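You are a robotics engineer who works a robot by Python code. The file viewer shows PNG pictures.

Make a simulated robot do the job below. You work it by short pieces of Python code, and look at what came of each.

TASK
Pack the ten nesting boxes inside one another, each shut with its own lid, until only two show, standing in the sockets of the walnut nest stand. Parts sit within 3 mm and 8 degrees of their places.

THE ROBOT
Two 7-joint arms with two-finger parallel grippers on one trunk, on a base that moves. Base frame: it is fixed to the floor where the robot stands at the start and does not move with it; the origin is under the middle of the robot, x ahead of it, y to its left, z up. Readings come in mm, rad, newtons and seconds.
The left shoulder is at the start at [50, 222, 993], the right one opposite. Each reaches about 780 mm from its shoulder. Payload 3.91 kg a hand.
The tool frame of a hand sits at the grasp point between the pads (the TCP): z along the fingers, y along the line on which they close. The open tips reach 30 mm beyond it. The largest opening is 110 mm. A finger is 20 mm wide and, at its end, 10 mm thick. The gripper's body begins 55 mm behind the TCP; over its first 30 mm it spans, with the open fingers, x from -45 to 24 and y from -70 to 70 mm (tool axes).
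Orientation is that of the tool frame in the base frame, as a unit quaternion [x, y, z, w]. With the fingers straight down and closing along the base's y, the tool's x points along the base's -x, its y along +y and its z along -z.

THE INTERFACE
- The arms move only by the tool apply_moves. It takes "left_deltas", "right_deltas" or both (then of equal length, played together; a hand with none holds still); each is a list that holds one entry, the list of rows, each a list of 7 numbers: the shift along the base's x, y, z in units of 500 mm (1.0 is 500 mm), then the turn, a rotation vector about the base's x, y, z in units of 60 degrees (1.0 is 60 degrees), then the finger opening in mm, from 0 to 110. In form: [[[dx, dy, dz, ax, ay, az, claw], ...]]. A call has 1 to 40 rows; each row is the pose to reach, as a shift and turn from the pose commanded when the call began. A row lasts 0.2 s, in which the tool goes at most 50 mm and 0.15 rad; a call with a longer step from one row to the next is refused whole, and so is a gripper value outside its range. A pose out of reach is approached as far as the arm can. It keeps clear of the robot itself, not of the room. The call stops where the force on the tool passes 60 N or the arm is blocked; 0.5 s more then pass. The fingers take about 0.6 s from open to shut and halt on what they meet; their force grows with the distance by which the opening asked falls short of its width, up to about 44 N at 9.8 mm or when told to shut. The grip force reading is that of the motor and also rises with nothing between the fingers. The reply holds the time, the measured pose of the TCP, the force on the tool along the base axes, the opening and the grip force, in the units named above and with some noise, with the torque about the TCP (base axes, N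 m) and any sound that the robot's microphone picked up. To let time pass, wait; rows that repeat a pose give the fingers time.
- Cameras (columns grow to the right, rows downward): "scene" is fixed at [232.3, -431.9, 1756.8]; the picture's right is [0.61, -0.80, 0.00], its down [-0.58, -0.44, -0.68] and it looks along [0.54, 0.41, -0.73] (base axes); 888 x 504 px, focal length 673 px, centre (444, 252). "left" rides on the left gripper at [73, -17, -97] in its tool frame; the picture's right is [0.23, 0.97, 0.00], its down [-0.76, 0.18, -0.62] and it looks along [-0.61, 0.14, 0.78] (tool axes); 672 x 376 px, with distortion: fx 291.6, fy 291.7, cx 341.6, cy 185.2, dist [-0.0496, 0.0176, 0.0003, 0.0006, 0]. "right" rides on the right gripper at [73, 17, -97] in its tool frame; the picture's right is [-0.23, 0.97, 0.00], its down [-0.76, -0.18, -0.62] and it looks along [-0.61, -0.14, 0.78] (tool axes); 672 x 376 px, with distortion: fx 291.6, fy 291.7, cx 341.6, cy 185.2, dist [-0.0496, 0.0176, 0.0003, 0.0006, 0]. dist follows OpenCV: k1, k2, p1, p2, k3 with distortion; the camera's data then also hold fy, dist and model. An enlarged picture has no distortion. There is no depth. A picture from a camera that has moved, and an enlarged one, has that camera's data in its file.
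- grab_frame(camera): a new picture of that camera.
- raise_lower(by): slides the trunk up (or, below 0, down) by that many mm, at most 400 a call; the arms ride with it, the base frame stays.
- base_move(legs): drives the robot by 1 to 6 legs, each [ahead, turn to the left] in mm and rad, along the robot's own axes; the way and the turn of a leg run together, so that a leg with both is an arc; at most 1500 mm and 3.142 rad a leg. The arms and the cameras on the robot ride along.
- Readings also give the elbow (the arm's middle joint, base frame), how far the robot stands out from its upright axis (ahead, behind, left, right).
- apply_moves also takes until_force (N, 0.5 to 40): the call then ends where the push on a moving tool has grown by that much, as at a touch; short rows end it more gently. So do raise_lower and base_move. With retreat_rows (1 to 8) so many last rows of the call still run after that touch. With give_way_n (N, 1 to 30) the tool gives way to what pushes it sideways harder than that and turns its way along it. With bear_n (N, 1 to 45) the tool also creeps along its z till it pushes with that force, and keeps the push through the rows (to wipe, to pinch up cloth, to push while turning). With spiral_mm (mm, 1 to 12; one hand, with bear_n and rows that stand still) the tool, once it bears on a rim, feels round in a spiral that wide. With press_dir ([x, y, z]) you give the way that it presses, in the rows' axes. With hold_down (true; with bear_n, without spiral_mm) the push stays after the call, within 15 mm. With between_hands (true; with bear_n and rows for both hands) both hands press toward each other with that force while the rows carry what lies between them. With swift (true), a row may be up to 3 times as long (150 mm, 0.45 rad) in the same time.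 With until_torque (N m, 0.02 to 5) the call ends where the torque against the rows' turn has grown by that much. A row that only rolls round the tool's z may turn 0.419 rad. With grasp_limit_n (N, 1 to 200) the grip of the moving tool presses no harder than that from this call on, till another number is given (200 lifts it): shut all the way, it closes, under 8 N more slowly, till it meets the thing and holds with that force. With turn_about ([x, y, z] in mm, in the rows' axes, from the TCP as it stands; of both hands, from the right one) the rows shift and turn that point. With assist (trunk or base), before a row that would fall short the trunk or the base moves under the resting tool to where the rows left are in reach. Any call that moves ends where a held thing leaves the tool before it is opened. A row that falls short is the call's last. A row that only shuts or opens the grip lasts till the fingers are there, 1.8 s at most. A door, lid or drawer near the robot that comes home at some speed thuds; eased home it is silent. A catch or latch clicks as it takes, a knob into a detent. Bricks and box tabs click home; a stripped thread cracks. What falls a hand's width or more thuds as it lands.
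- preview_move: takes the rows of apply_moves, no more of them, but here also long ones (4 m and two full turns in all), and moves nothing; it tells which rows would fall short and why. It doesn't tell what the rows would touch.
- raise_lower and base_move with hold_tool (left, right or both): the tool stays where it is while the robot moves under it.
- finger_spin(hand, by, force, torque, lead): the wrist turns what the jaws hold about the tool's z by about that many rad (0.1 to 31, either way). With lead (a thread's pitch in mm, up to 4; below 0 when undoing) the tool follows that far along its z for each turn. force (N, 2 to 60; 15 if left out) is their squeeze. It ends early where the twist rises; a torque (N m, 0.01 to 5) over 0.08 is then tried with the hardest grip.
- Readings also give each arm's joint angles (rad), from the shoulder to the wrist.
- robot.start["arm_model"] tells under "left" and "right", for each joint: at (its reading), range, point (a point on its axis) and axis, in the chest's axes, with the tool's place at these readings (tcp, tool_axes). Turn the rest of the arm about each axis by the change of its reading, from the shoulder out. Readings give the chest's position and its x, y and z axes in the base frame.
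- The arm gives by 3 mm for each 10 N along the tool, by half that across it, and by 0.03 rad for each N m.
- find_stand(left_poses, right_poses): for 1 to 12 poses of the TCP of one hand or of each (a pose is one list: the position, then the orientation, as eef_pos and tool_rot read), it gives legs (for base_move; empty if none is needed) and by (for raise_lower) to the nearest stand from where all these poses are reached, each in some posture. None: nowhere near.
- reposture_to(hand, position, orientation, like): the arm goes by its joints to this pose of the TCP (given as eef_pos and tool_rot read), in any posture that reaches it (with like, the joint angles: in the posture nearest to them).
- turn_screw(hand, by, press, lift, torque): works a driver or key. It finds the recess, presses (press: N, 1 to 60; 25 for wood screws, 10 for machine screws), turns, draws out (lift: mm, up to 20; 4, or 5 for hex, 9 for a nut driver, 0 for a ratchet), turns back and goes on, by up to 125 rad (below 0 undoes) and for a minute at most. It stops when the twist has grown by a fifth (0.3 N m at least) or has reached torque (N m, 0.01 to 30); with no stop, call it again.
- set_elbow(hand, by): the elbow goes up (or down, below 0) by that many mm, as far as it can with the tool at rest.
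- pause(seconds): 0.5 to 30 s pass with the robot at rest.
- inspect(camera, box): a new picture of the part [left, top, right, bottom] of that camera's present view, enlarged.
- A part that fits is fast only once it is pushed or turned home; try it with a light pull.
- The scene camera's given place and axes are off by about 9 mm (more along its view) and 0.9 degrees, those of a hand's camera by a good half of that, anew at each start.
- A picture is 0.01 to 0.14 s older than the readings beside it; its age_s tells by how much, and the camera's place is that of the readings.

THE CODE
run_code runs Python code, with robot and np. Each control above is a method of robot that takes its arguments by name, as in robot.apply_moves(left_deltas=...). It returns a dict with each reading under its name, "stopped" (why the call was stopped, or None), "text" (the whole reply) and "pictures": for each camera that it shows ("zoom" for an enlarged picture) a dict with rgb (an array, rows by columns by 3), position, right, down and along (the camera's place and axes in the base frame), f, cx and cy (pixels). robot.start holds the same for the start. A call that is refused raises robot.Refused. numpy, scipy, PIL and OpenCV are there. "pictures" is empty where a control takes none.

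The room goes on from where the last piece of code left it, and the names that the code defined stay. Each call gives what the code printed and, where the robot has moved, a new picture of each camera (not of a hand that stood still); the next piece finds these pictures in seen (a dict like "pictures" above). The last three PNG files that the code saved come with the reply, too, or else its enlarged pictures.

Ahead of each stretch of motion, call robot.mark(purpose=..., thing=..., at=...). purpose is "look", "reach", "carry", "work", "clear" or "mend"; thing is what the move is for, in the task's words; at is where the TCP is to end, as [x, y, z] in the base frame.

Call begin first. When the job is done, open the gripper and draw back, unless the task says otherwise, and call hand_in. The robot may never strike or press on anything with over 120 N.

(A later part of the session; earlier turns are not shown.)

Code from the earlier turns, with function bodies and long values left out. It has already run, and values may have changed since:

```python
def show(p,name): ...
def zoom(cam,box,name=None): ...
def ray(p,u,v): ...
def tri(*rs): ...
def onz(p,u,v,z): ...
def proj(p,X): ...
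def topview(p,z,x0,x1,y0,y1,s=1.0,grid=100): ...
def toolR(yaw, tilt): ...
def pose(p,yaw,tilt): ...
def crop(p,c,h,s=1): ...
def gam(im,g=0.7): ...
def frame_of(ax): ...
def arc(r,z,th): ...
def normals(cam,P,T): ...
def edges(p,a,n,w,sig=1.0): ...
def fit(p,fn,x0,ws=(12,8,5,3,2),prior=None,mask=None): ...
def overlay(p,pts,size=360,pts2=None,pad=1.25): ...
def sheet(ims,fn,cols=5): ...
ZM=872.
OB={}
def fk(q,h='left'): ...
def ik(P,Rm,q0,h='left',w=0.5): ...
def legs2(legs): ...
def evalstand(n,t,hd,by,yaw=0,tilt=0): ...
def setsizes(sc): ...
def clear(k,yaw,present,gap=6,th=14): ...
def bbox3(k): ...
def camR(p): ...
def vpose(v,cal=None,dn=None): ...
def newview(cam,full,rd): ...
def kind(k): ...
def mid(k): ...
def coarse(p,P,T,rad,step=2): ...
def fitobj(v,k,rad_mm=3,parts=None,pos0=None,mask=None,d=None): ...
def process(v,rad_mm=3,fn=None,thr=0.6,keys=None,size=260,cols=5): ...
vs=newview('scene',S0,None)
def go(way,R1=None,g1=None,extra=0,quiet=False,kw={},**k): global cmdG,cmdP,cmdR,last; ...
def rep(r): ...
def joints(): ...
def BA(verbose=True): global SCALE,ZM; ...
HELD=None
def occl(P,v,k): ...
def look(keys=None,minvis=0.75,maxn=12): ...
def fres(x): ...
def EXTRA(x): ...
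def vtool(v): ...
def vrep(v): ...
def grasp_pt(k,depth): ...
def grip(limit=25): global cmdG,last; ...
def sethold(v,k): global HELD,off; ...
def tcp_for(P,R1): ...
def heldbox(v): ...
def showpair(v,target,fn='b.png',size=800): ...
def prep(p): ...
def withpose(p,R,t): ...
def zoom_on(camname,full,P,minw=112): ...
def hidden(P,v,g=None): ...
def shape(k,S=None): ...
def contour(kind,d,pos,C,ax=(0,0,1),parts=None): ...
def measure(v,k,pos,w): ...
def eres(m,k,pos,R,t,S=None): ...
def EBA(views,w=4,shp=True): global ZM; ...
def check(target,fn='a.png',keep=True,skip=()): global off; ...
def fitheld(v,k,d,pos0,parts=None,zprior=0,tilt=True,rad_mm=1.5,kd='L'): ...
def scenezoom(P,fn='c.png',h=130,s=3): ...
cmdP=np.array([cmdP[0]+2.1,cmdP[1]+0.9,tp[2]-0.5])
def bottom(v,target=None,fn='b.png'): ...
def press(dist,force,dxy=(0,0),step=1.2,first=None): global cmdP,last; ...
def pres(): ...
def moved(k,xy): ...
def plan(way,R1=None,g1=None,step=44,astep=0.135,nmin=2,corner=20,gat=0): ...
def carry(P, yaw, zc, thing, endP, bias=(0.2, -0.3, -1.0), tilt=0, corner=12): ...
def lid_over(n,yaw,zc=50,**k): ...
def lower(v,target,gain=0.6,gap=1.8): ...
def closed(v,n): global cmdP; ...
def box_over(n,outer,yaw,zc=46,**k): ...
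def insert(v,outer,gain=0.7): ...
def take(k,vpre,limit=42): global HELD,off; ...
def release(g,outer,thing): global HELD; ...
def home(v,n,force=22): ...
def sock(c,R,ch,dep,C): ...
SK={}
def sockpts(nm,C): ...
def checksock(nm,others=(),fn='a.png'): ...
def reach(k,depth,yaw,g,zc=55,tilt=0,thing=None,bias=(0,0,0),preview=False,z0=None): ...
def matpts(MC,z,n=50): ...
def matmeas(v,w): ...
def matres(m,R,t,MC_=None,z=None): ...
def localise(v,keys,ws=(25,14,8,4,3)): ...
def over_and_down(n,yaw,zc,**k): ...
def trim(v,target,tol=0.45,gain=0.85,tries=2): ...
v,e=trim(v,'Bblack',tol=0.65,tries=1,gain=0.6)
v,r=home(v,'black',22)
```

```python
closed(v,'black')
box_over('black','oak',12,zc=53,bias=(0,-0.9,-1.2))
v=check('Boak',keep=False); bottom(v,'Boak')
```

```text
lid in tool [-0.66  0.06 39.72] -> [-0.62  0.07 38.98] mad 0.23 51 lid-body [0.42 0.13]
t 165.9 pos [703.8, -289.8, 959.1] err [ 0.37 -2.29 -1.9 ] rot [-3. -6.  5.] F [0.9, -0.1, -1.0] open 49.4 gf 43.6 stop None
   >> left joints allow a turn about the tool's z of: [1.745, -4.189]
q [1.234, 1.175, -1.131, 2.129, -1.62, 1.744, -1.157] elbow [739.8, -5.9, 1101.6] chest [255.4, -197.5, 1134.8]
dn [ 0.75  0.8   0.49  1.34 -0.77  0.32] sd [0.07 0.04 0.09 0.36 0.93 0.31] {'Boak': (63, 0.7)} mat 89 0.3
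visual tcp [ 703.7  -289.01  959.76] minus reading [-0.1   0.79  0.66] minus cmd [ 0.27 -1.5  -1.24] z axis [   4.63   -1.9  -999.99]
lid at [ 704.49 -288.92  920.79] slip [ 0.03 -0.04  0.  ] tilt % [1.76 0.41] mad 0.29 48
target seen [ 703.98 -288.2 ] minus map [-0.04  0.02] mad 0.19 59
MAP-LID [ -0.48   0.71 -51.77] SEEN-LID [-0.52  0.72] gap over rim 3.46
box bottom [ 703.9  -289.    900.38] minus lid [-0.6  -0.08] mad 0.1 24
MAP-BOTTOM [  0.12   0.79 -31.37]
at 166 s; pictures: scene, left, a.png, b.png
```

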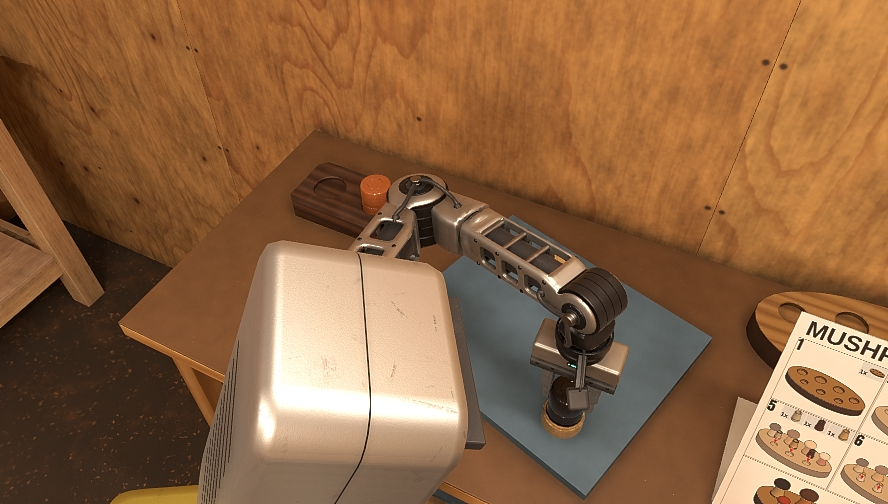

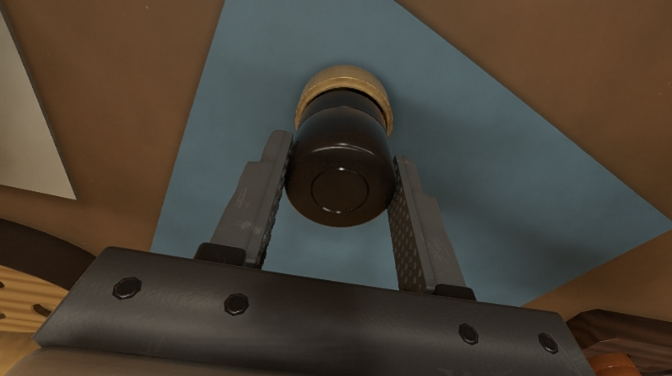

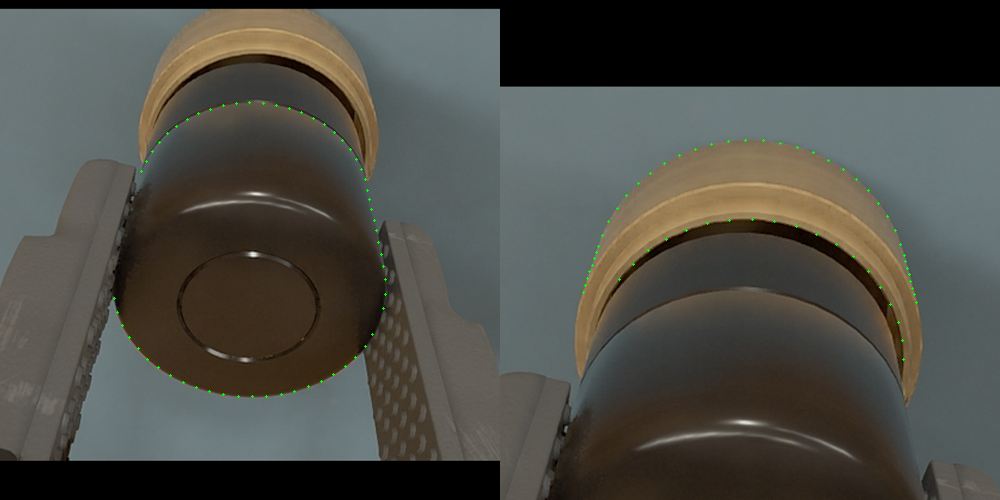

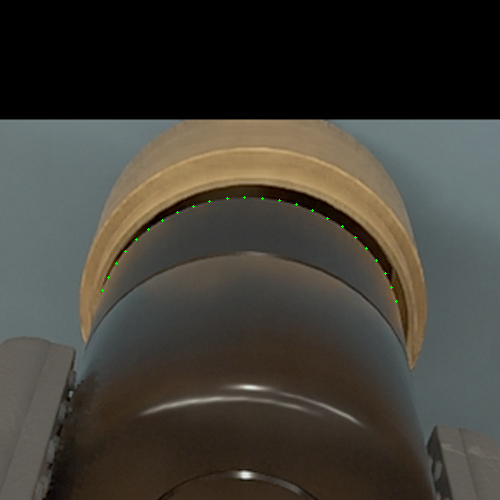

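```python
v=insert(v,'Boak',0.6)
tg=SK['SL'][:3]+[0,0,-7+22.9+38]; z=tg[2]+28
pv=robot.preview_move(left_deltas=[plan([[cmdP[0],cmdP[1],z],[750,230,z],[*tg[:2],z],tg,tg+[0,0,60]],toolR(60,0),gat=25)])['text']; print(pv)
if v['h']<4.4 and 'every row' in pv:
    moved('Boak',v['tgt'])
    release(63,'Boak','shut black box')
    reach('Loak',31,22,72,zc=72,bias=np.array([0,-0.9,-1.1]))
    v=check('Loak','b.png',keep=False)
```

```text
t 169.0 pos [702.8, -288.9, 930.5] err [-0.5  -1.85 -0.8 ] rot [-1. -8.  5.] F [-0.1, -0.5, -0.3] open 49.4 gf 44.3 stop stopped in row 10 (left hand): the force on the tool changed by as much as was asked; the commanded pose now lies on the row's line, as far along as the tool got
   >> left joints allow a turn about the tool's z of: [1.745, -4.189]
   >> stopped in row 10 (left hand): the force on the tool changed by as much as was asked; the commanded pose now lies on the row's line, as far along as the tool got
dn [ 0.23 -0.24 -0.06  0.13  0.25 -1.57] sd [0.08 0.14 0.19 0.72 1.   0.47] {'Boak': (52, 0.4)} mat 68 0.5
visual tcp [ 702.68 -287.24  931.89] minus reading [-0.12  1.66  1.39] minus cmd [-0.61 -0.19  0.59] z axis [   5.9    -2.46 -999.98]
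lid at [ 703.62 -287.12  892.92] slip [0.12 0.02 0.  ] tilt % [4.11 1.67] mad 0.48 47
target seen [ 703.21 -287.69] minus map [-0.81  0.52] mad 0.12 57
MAP-LID [  0.4  -1.1 -23.9] SEEN-LID [-0.41 -0.57] gap over rim -24.41
box bottom over mat 3.5
every row is in reach
t 169.6 pos [702.8, -288.9, 930.5] err [-0.5  -1.85 -0.8 ] rot [-1. -8.  5.] F [-0.2, 0.3, 0.1] open 63.2 gf 0.0 stop None
   >> left_mean force: [-0.31, -0.21, 0.16]
   >> right_mean force: [0.39, -0.13, -0.18]
   >> left joints allow a turn about the tool's z of: [1.745, -4.189]
t 173.4 pos [926.0, -129.5, 908.7] err [-0.08 -1.58  0.54] rot [-3. -7. -4.] F [-1.0, 0.1, 0.0] open 72.3 gf 0.1 stop None
   >> left joints allow a turn about the tool's z of: [1.047, -4.887]
q [1.052, 1.44, -1.1, 1.407, -1.628, 1.511, -1.958] elbow [709.7, 61.7, 1116.0] chest [255.3, -197.5, 1134.8]
dn [ 0.04 -0.32 -0.21  1.58 -0.05  0.21] sd [0.05 0.04 0.07 0.65 0.84 0.92] {'Loak': (70, 0.6)} mat 36 0.5
visual tcp [ 924.9  -128.49  909.46] minus reading [-1.1   1.01  0.76] minus cmd [-1.18 -0.58  1.29] z axis [   3.93   -2.66 -999.99]
target seen [ 926.1 -128.8] minus map [0.02 0.01] mad 0.18 70
TARGET-TCP [ 1.2  -0.31] tips over mat 10.44
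at 173 s; pictures: scene, left, a.png, b.png
```

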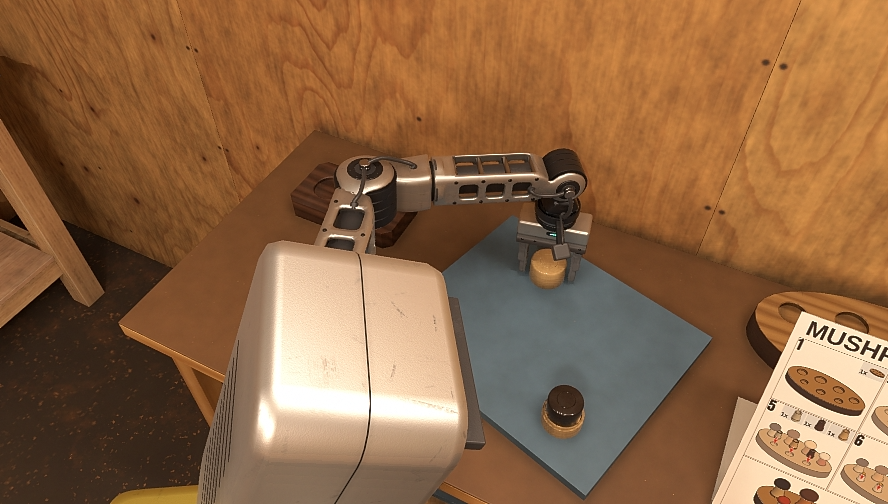

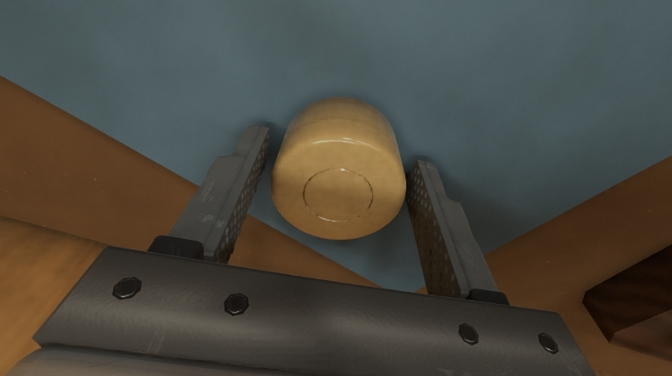

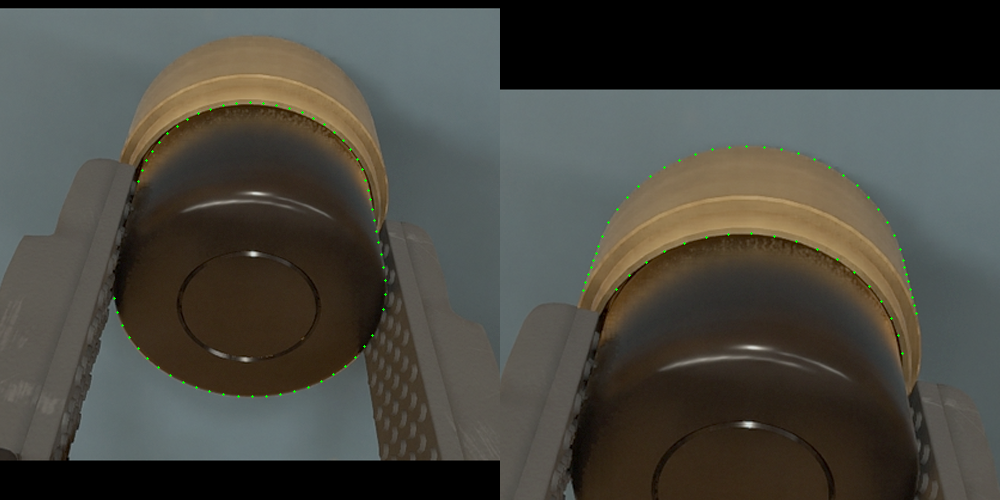

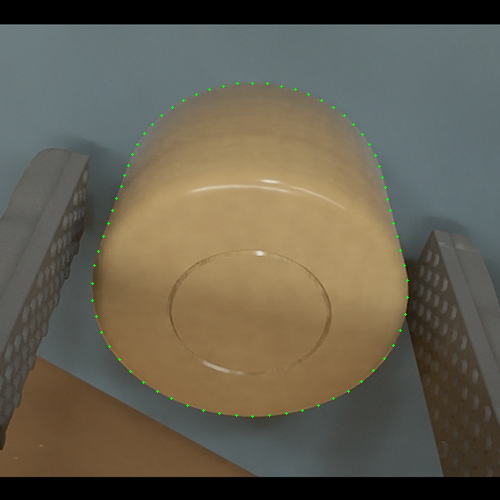

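```python
take('Loak',v,42)
v=over_and_down('oak',22,67,bias=(-0.2,-0.9,0.6))
```

```text
t 174.4 pos [926.0, -129.5, 908.7] err [-0.08 -1.58  0.54] rot [-4. -3.  5.] F [-0.2, -0.6, -0.3] open 58.8 gf 43.6 stop None
   >> left_mean force: [-0.16, -0.17, -0.18]
   >> right_mean force: [0.23, 0.05, -0.19]
   >> left joints allow a turn about the tool's z of: [1.047, -4.887]
visual tcp [ 924.9  -128.49  909.46] minus reading [-1.1   1.01  0.76] minus cmd [-1.18 -0.58  1.29] z axis [   3.93   -2.66 -999.99]
held Loak in tool [-1.02  0.15 40.45] moved [-0.13  0.74  0.  ] tilt fit [-0.04  0.44] mad 0.22 66
free z check [-0.08 -0.09  0.21]
t 177.8 pos [701.8, -289.6, 971.1] err [-0.71 -2.28  0.69] rot [-1. -4.  5.] F [-0.3, -0.4, -0.7] open 58.8 gf 43.4 stop None
   >> left joints allow a turn about the tool's z of: [1.92, -3.84]
q [1.232, 1.169, -1.086, 2.131, -1.595, 1.784, -0.976] elbow [740.0, -10.5, 1100.0] chest [255.4, -197.5, 1134.8]
dn [ 0.22  0.25  0.26  0.31  0.66 -0.96] sd [0.11 0.14 0.21 0.73 1.   0.41] {'Boak': (58, 0.3)} mat 93 0.5
visual tcp [ 701.98 -287.61  971.6 ] minus reading [0.18 1.99 0.5 ] minus cmd [-0.53 -0.29  1.19] z axis [   2.14   -2.86 -999.99]
lid at [ 702.91 -287.28  931.15] slip [-0.05 -0.09  0.  ] tilt % [0.07 0.36] mad 0.15 63
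target seen [ 703.04 -287.57] minus map [-0.17  0.12] mad 0.11 59
MAP-LID [  0.3   -0.41 -62.14] SEEN-LID [ 0.13 -0.29] gap over rim 34.23
t 179.6 pos [702.5, -288.3, 937.7] err [-0.09 -0.83 -0.68] rot [-2. -2.  7.] F [-0.1, 0.0, 0.0] open 58.8 gf 44.0 stop None
   >> left joints allow a turn about the tool's z of: [1.92, -4.014]
dn [-0.48 -0.19  0.78  0.84  1.01 -2.26] sd [0.1  0.14 0.24 0.83 1.13 0.4 ] {'Boak': (36, 0.3)} mat 78 0.6
visual tcp [ 702.92 -287.64  939.55] minus reading [0.42 0.66 1.85] minus cmd [ 0.33 -0.16  1.17] z axis [   2.86   -3.14 -999.99]
lid at [ 703.87 -287.27  899.11] slip [-0.05 -0.04  0.  ] tilt % [0.3  0.55] mad 0.19 63
target seen [ 703.29 -287.71] minus map [ 0.26 -0.14] mad 0.11 39
MAP-LID [ -0.83  -0.3  -30.1 ] SEEN-LID [-0.58 -0.43] gap over rim 2.19
at 180 s; pictures: scene, left, a.png
```

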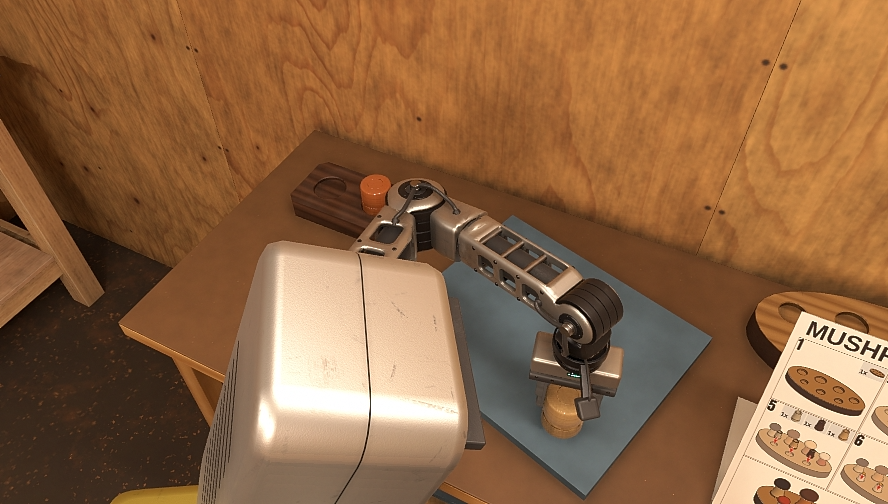

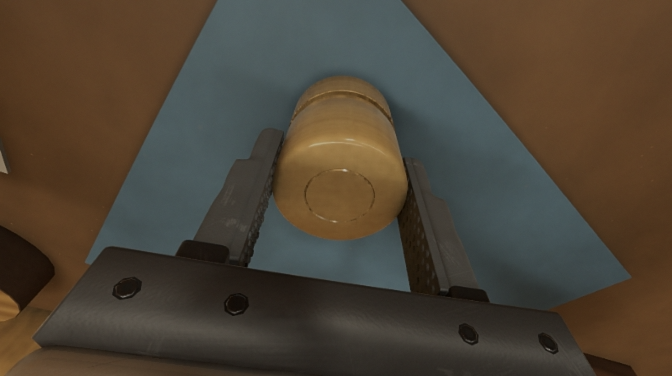

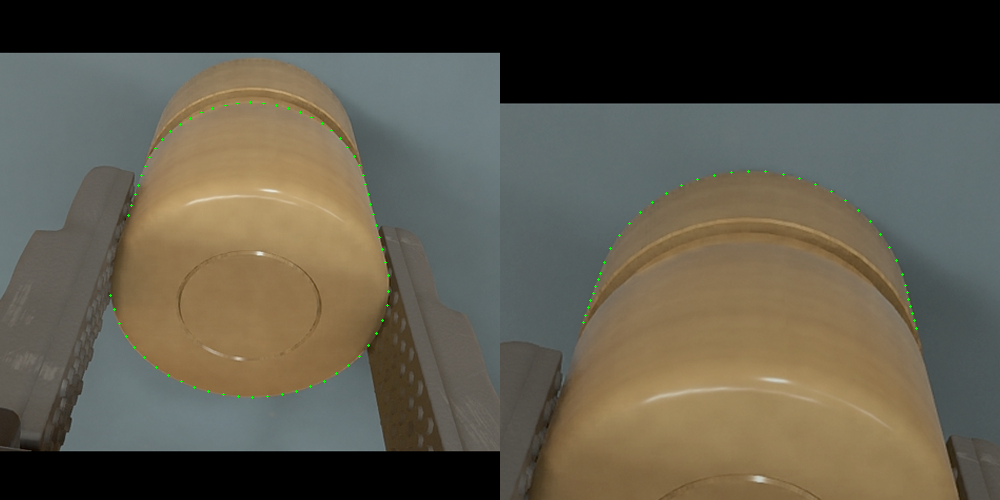

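```python
v,r=home(v,'oak',22)
```

```text
t 183.0 pos [703.3, -290.2, 931.9] err [ 1.06 -2.46 -0.8 ] rot [-3. -7.  5.] F [0.3, -0.1, 2.8] open 58.8 gf 43.6 stop stopped in row 14 (left hand): the force on the tool changed by as much as was asked; the commanded pose now lies on the row's line, as far along as the tool got
   >> left joints allow a turn about the tool's z of: [1.92, -4.014]
   >> heard: snap
   >> stopped in row 14 (left hand): the force on the tool changed by as much as was asked; the commanded pose now lies on the row's line, as far along as the tool got
dn [-0.69  1.47 -0.5   0.7   1.23 -2.53] sd [0.09 0.14 0.26 0.89 1.13 0.38] {'Boak': (31, 0.3)} mat 76 0.5
visual tcp [ 702.87 -288.32  932.74] minus reading [-0.43  1.88  0.84] minus cmd [ 0.63 -0.58  0.04] z axis [   6.71   -5.28 -999.96]
lid at [ 704.03 -287.94  892.3 ] slip [-0.    0.07  0.  ] tilt % [0.01 1.12] mad 0.24 62
target seen [ 703.98 -288.24] minus map [ 0.94 -0.67] mad 0.07 33
MAP-LID [ -0.99   0.37 -23.29] SEEN-LID [-0.06 -0.31] gap over rim -4.62
at 183 s; pictures: scene, left, a.png, b.png
```

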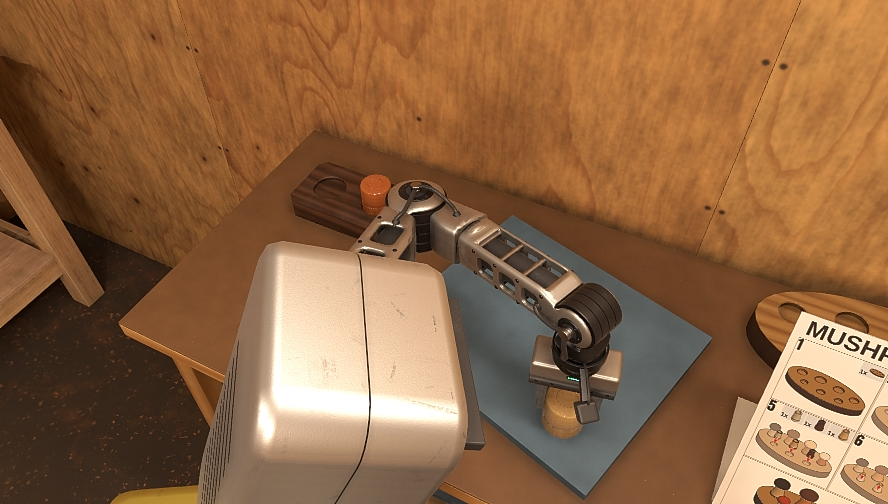

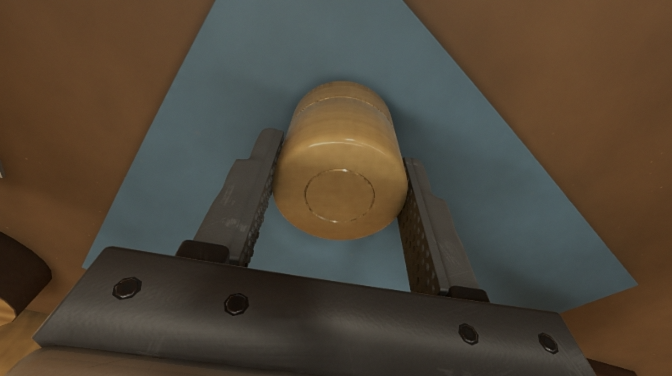

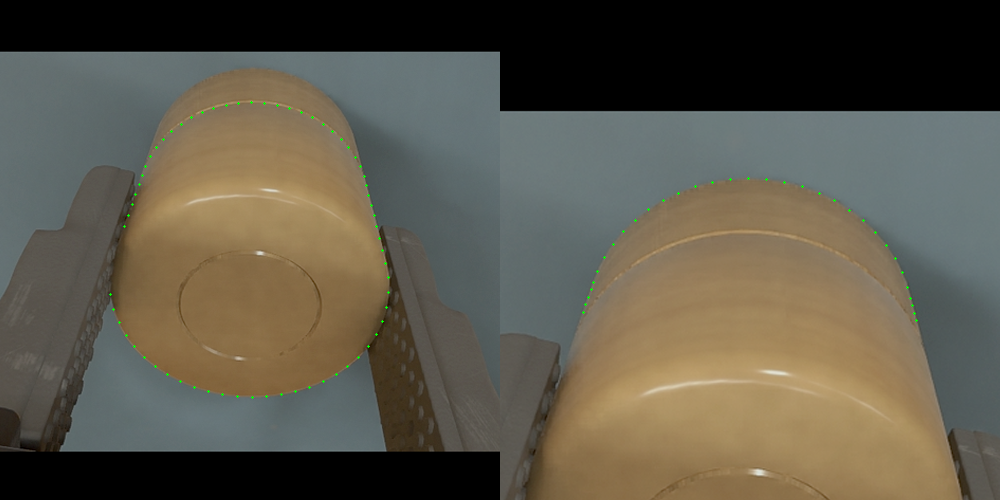

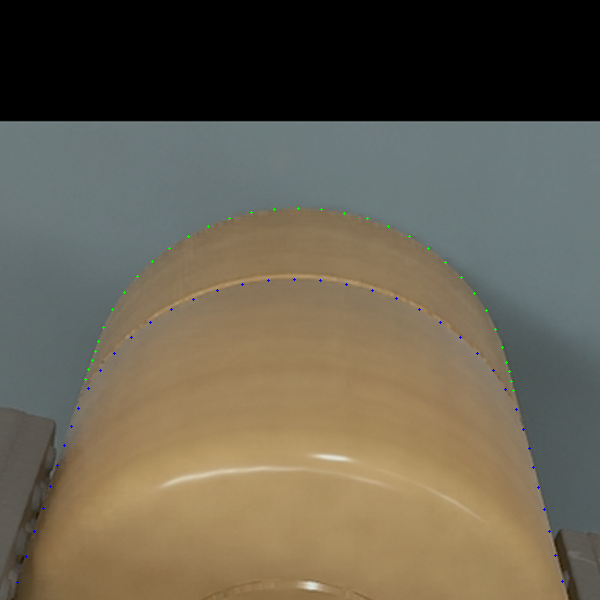

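```python
o0=HELD['off'].copy(); closed(v,'oak'); HELD['off']=o0
S=SK['SL'][:3]; R1=toolR(60,0); tg=tcp_for(S+[0,0,7+HELD['drop']],R1)-[0.3,-1.1,-1.0]; z=tcp_for([0,0,ZM+46+HELD['drop']],R1)[2]
way=[[cmdP[0],cmdP[1],z],[730,100,z],[755,235,z],[795,290,z],[*tg[:2],z],tg]
rows=plan(way,R1,corner=25,step=40,gat=25); pts=cmdP+np.array(rows)[:,:3]*500
dmin=np.linalg.norm(pts[:,:2]-SK['SR'][:2],axis=1).min(); pv=robot.preview_move(left_deltas=[rows])['text']; print(len(rows),dmin,pv)
if dmin>98 and 'every row' in pv:
    robot.mark(purpose='carry',thing='oak nest into the larger socket of the walnut nest stand',at=[float(a) for a in tcp_for(S+[0,0,HELD['drop']-7],R1)])
    go(way,R1,corner=25,step=40,gat=25); joints()
    v=checksock('SL')
```

```text
lid in tool [-1.02  0.15 40.45] -> [-1.25  0.28 40.82] mad 0.46 60 lid-body [0.22 0.44]
32 103.5079189119521 every row is in reach
t 189.5 pos [850.2, 307.2, 958.3] err [-0.4  -0.46 -3.39] rot [ 5. -4.  0.] F [-0.5, 0.4, -1.5] open 58.8 gf 44.2 stop None
   >> left joints allow a turn about the tool's z of: [0.524, -5.585]
q [1.285, 2.023, -1.559, 0.778, -1.311, 1.48, -2.498] elbow [590.2, 172.7, 1165.8] chest [255.0, -196.7, 1135.4]
dn [-0.38 -1.05 -0.34 -0.06  0.06 -0.  ] sd [0.09 0.12 0.34 1.19 1.19 1.2 ] [] [('SL', 75)] med 0.51
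visual tcp [850.14 306.66 959.89] minus reading [-0.06 -0.54  1.59] minus cmd [-0.46 -0.99 -1.8 ] z axis [   5.88    5.48 -999.97]
slip [0.09 0.08 0.  ] 0.38769383799813667
box bottom [850.77 307.53 896.55] minus lid [-0.08 -0.4 ] mad 0.05 24
SOCKET-BOTTOM [ 0.51 -0.01 -6.21]
at 190 s; pictures: scene, left, a.png
```

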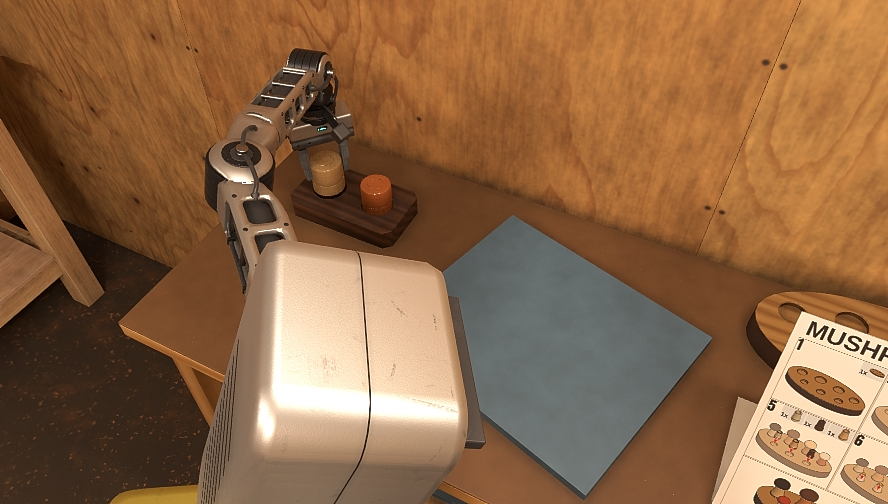

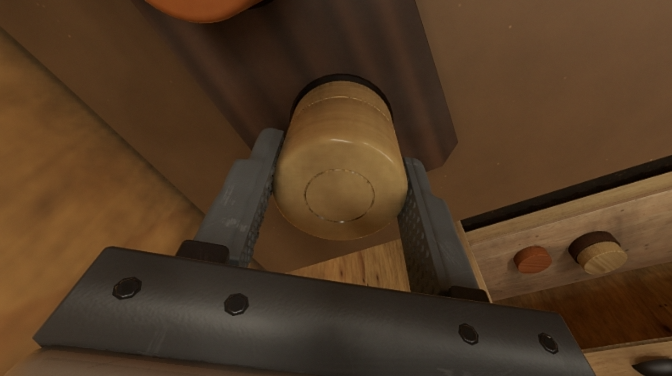

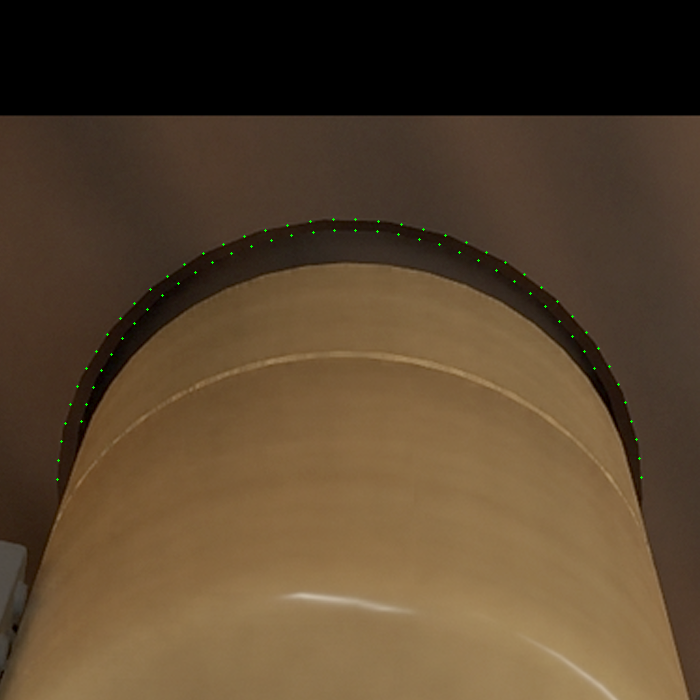

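```python
press(15.2,6,(0.3,-0.1),step=2.0,first=[1.5,4.0])
v=checksock('SL')
z=scenezoom(SK['SL'][:3]+[0,0,20],h=170,s=2)
```

```text
t 191.5 pos [851.9, 306.5, 947.7] err [ 1.   -1.06  1.21] rot [ 5. -4.  0.] F [0.3, 1.0, 3.5] open 58.8 gf 43.6 stop None
   >> left joints allow a turn about the tool's z of: [0.524, -5.585]
Traceback (most recent call last):
  File "code76", line 3, in <module>
    v=checksock('SL')
  File "code51", line 30, in checksock
    so=least_squares(res,v['dn'],jac='3-point'); v['dn']=so.x
  File "code51", line 28, in res
    r=np.concatenate(r); r=np.sign(r)*c*np.sqrt(2*(np.sqrt(1+(r/c)**2)-1) if w>10 else np.log1p((r/c)**2))
ValueError: need at least one array to concatenate
at 192 s; pictures: scene, left, 719_zoom.png
```

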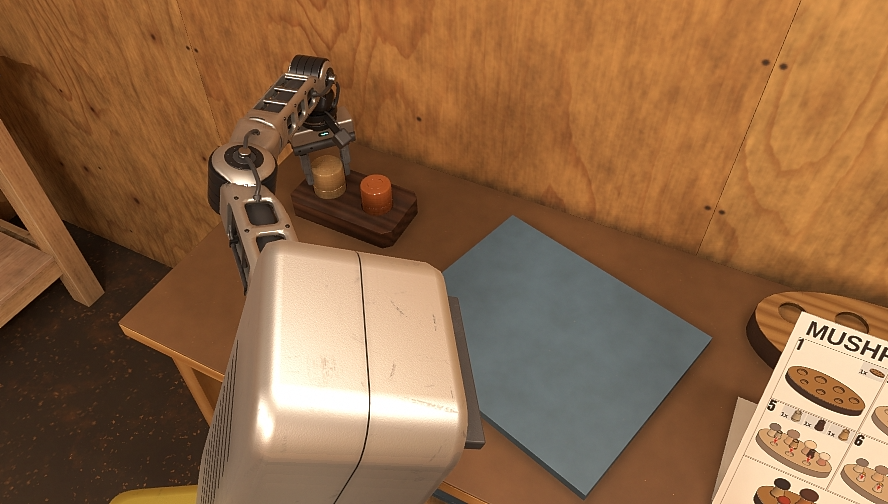

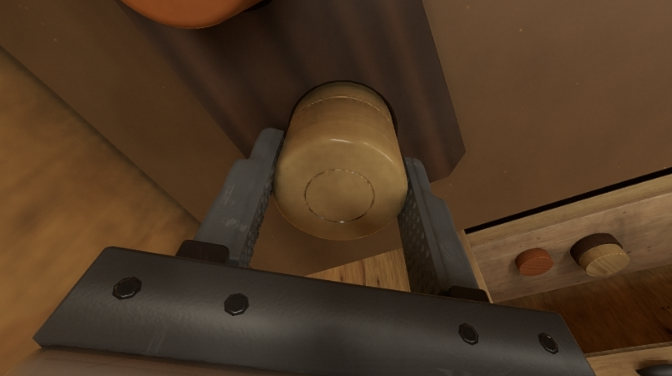

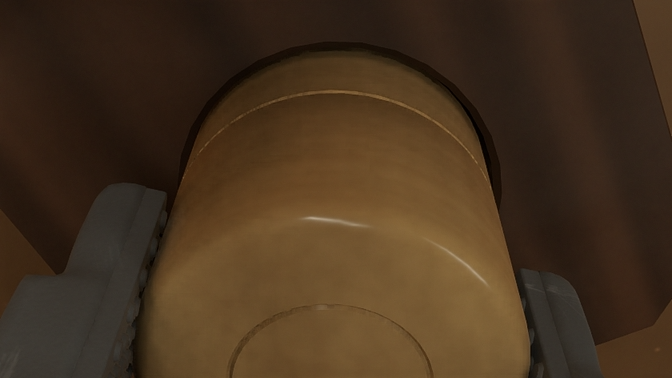

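```python
def seat(nm,n,ims):
    z=scenezoom(SK[nm][:3]+[0,0,25],fn=None); p=withpose(z,*vpose(vs)); L=OB['L'+n]; Hs=OB['B'+n]['Hs']; c=SK[nm][:3]
    a=c[:2]-p['position'][:2]; a/=np.linalg.norm(a); lat=np.array([-a[1],a[0],0])
    fn=lambda x: contour('L',L,c+lat*x[0]+[0,0,Hs+x[1]],p['position'],ax=np.array([0,0,1.])+lat*x[2]/100,parts=['top','side'])
    x,f=fit(p,fn,[0,-6,0],ws=(6,4,2,2)); print(n,'sideways %.2f mm, bottom %.2f mm under the stand top, lean %.2f deg'%(x[0],-x[1],np.degrees(x[2]/100)),'mad',round(f['mad'],2))
    P=contour('L',L,c+lat*x[0]+[0,0,Hs+x[1]],p['position'],parts=['bot','ring'])[0]; Q=arc(SK[nm][3]+SK[nm][4],0,np.linspace(0,6.28,60))[0]+c
    ims.append(overlay(p,f['a'],600,pts2=proj(p,np.vstack([P,Q])),pad=2.0))
ims=[]; seat('SL','oak',ims); seat('SR','terra',ims); sheet(ims,'a.png',2)
```

```text
oak sideways -0.42 mm, bottom 5.39 mm under the stand top, lean 0.43 deg mad 0.19
terra sideways -0.49 mm, bottom 5.98 mm under the stand top, lean -0.07 deg mad 0.29
at 192 s; pictures: a.png
```

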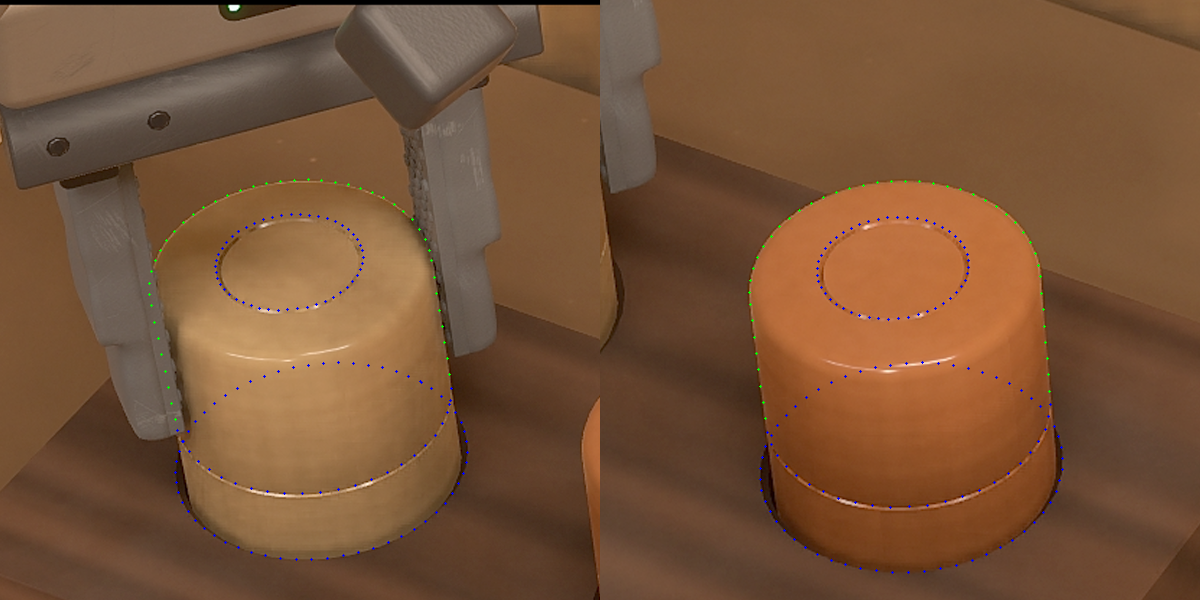

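```python
release(80,'SL','oak nest in its socket')
end=np.array([760,190,1075.])
robot.mark(purpose='clear',thing='walnut nest stand',at=[float(a) for a in end])
go([cmdP+[0,0,70],end],None,None,corner=20,step=35)
ims=[]; seat('SL','oak',ims); seat('SR','terra',ims); sheet(ims,'a.png',2)
zoom('scene',[275,140,435,255],'b.png');
```

```text
t 192.5 pos [852.0, 306.2, 947.8] err [ 1.1  -1.36  1.31] rot [ 4. -7. -3.] F [0.2, 0.7, 0.6] open 79.8 gf 0.1 stop None
   >> left_mean force: [-0.09, 0.32, -0.18]
   >> right_mean force: [-0.03, 0.13, -0.07]
   >> left joints allow a turn about the tool's z of: [0.524, -5.585]
t 195.0 pos [760.7, 188.4, 1071.5] err [ 0.7 -1.6 -3.5] rot [  6. -10.   0.] F [0.4, 0.1, -1.0] open 79.8 gf 0.2 stop None
   >> left joints allow a turn about the tool's z of: [1.047, -5.061]
oak sideways -0.80 mm, bottom 5.63 mm under the stand top, lean -0.01 deg mad 0.18
terra sideways -0.50 mm, bottom 5.97 mm under the stand top, lean -0.03 deg mad 0.29
at 195 s; pictures: scene, left, a.png, b.png
```

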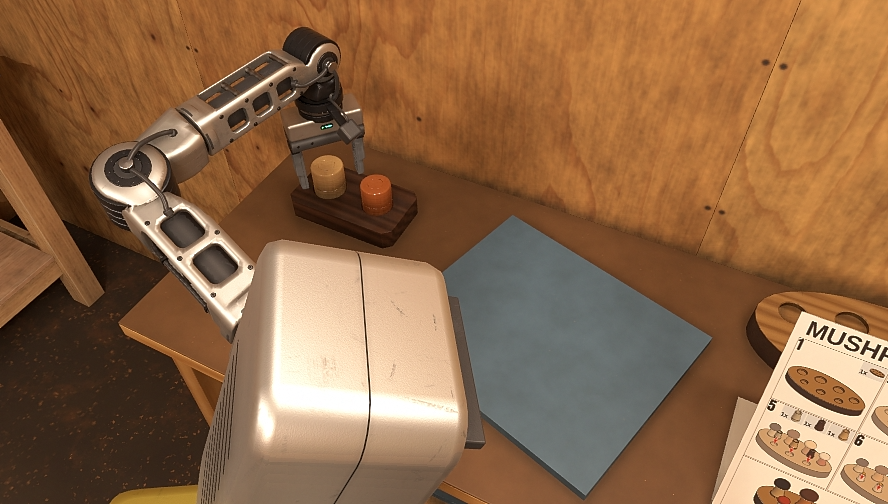

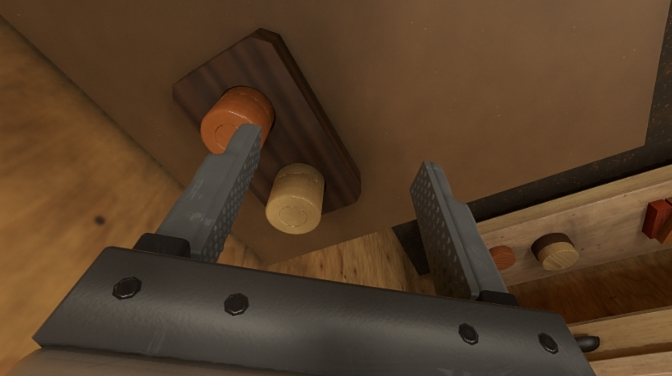

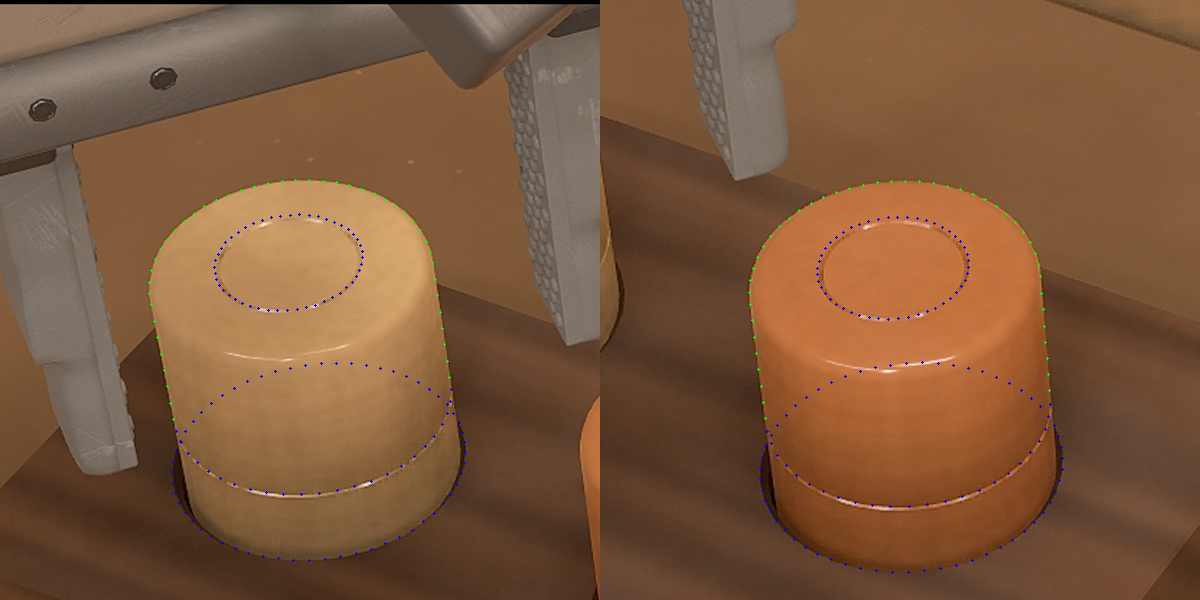

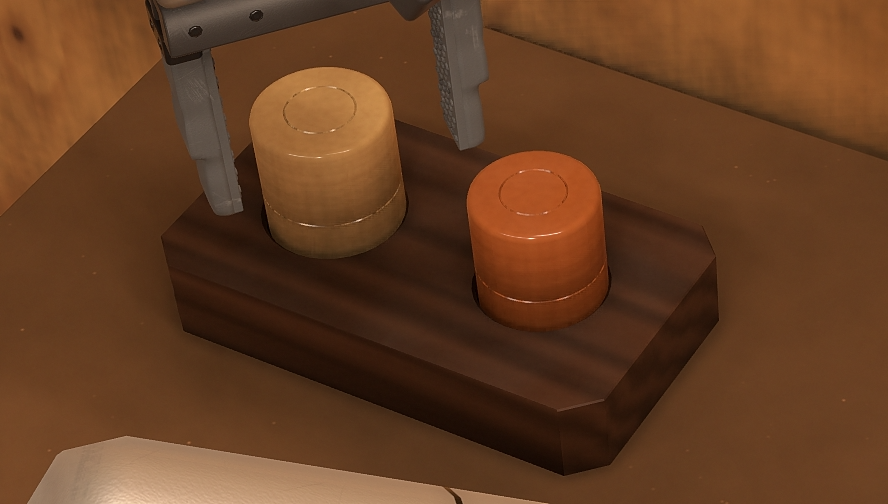

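Request:
hand_in()

```text
Handed in.
```

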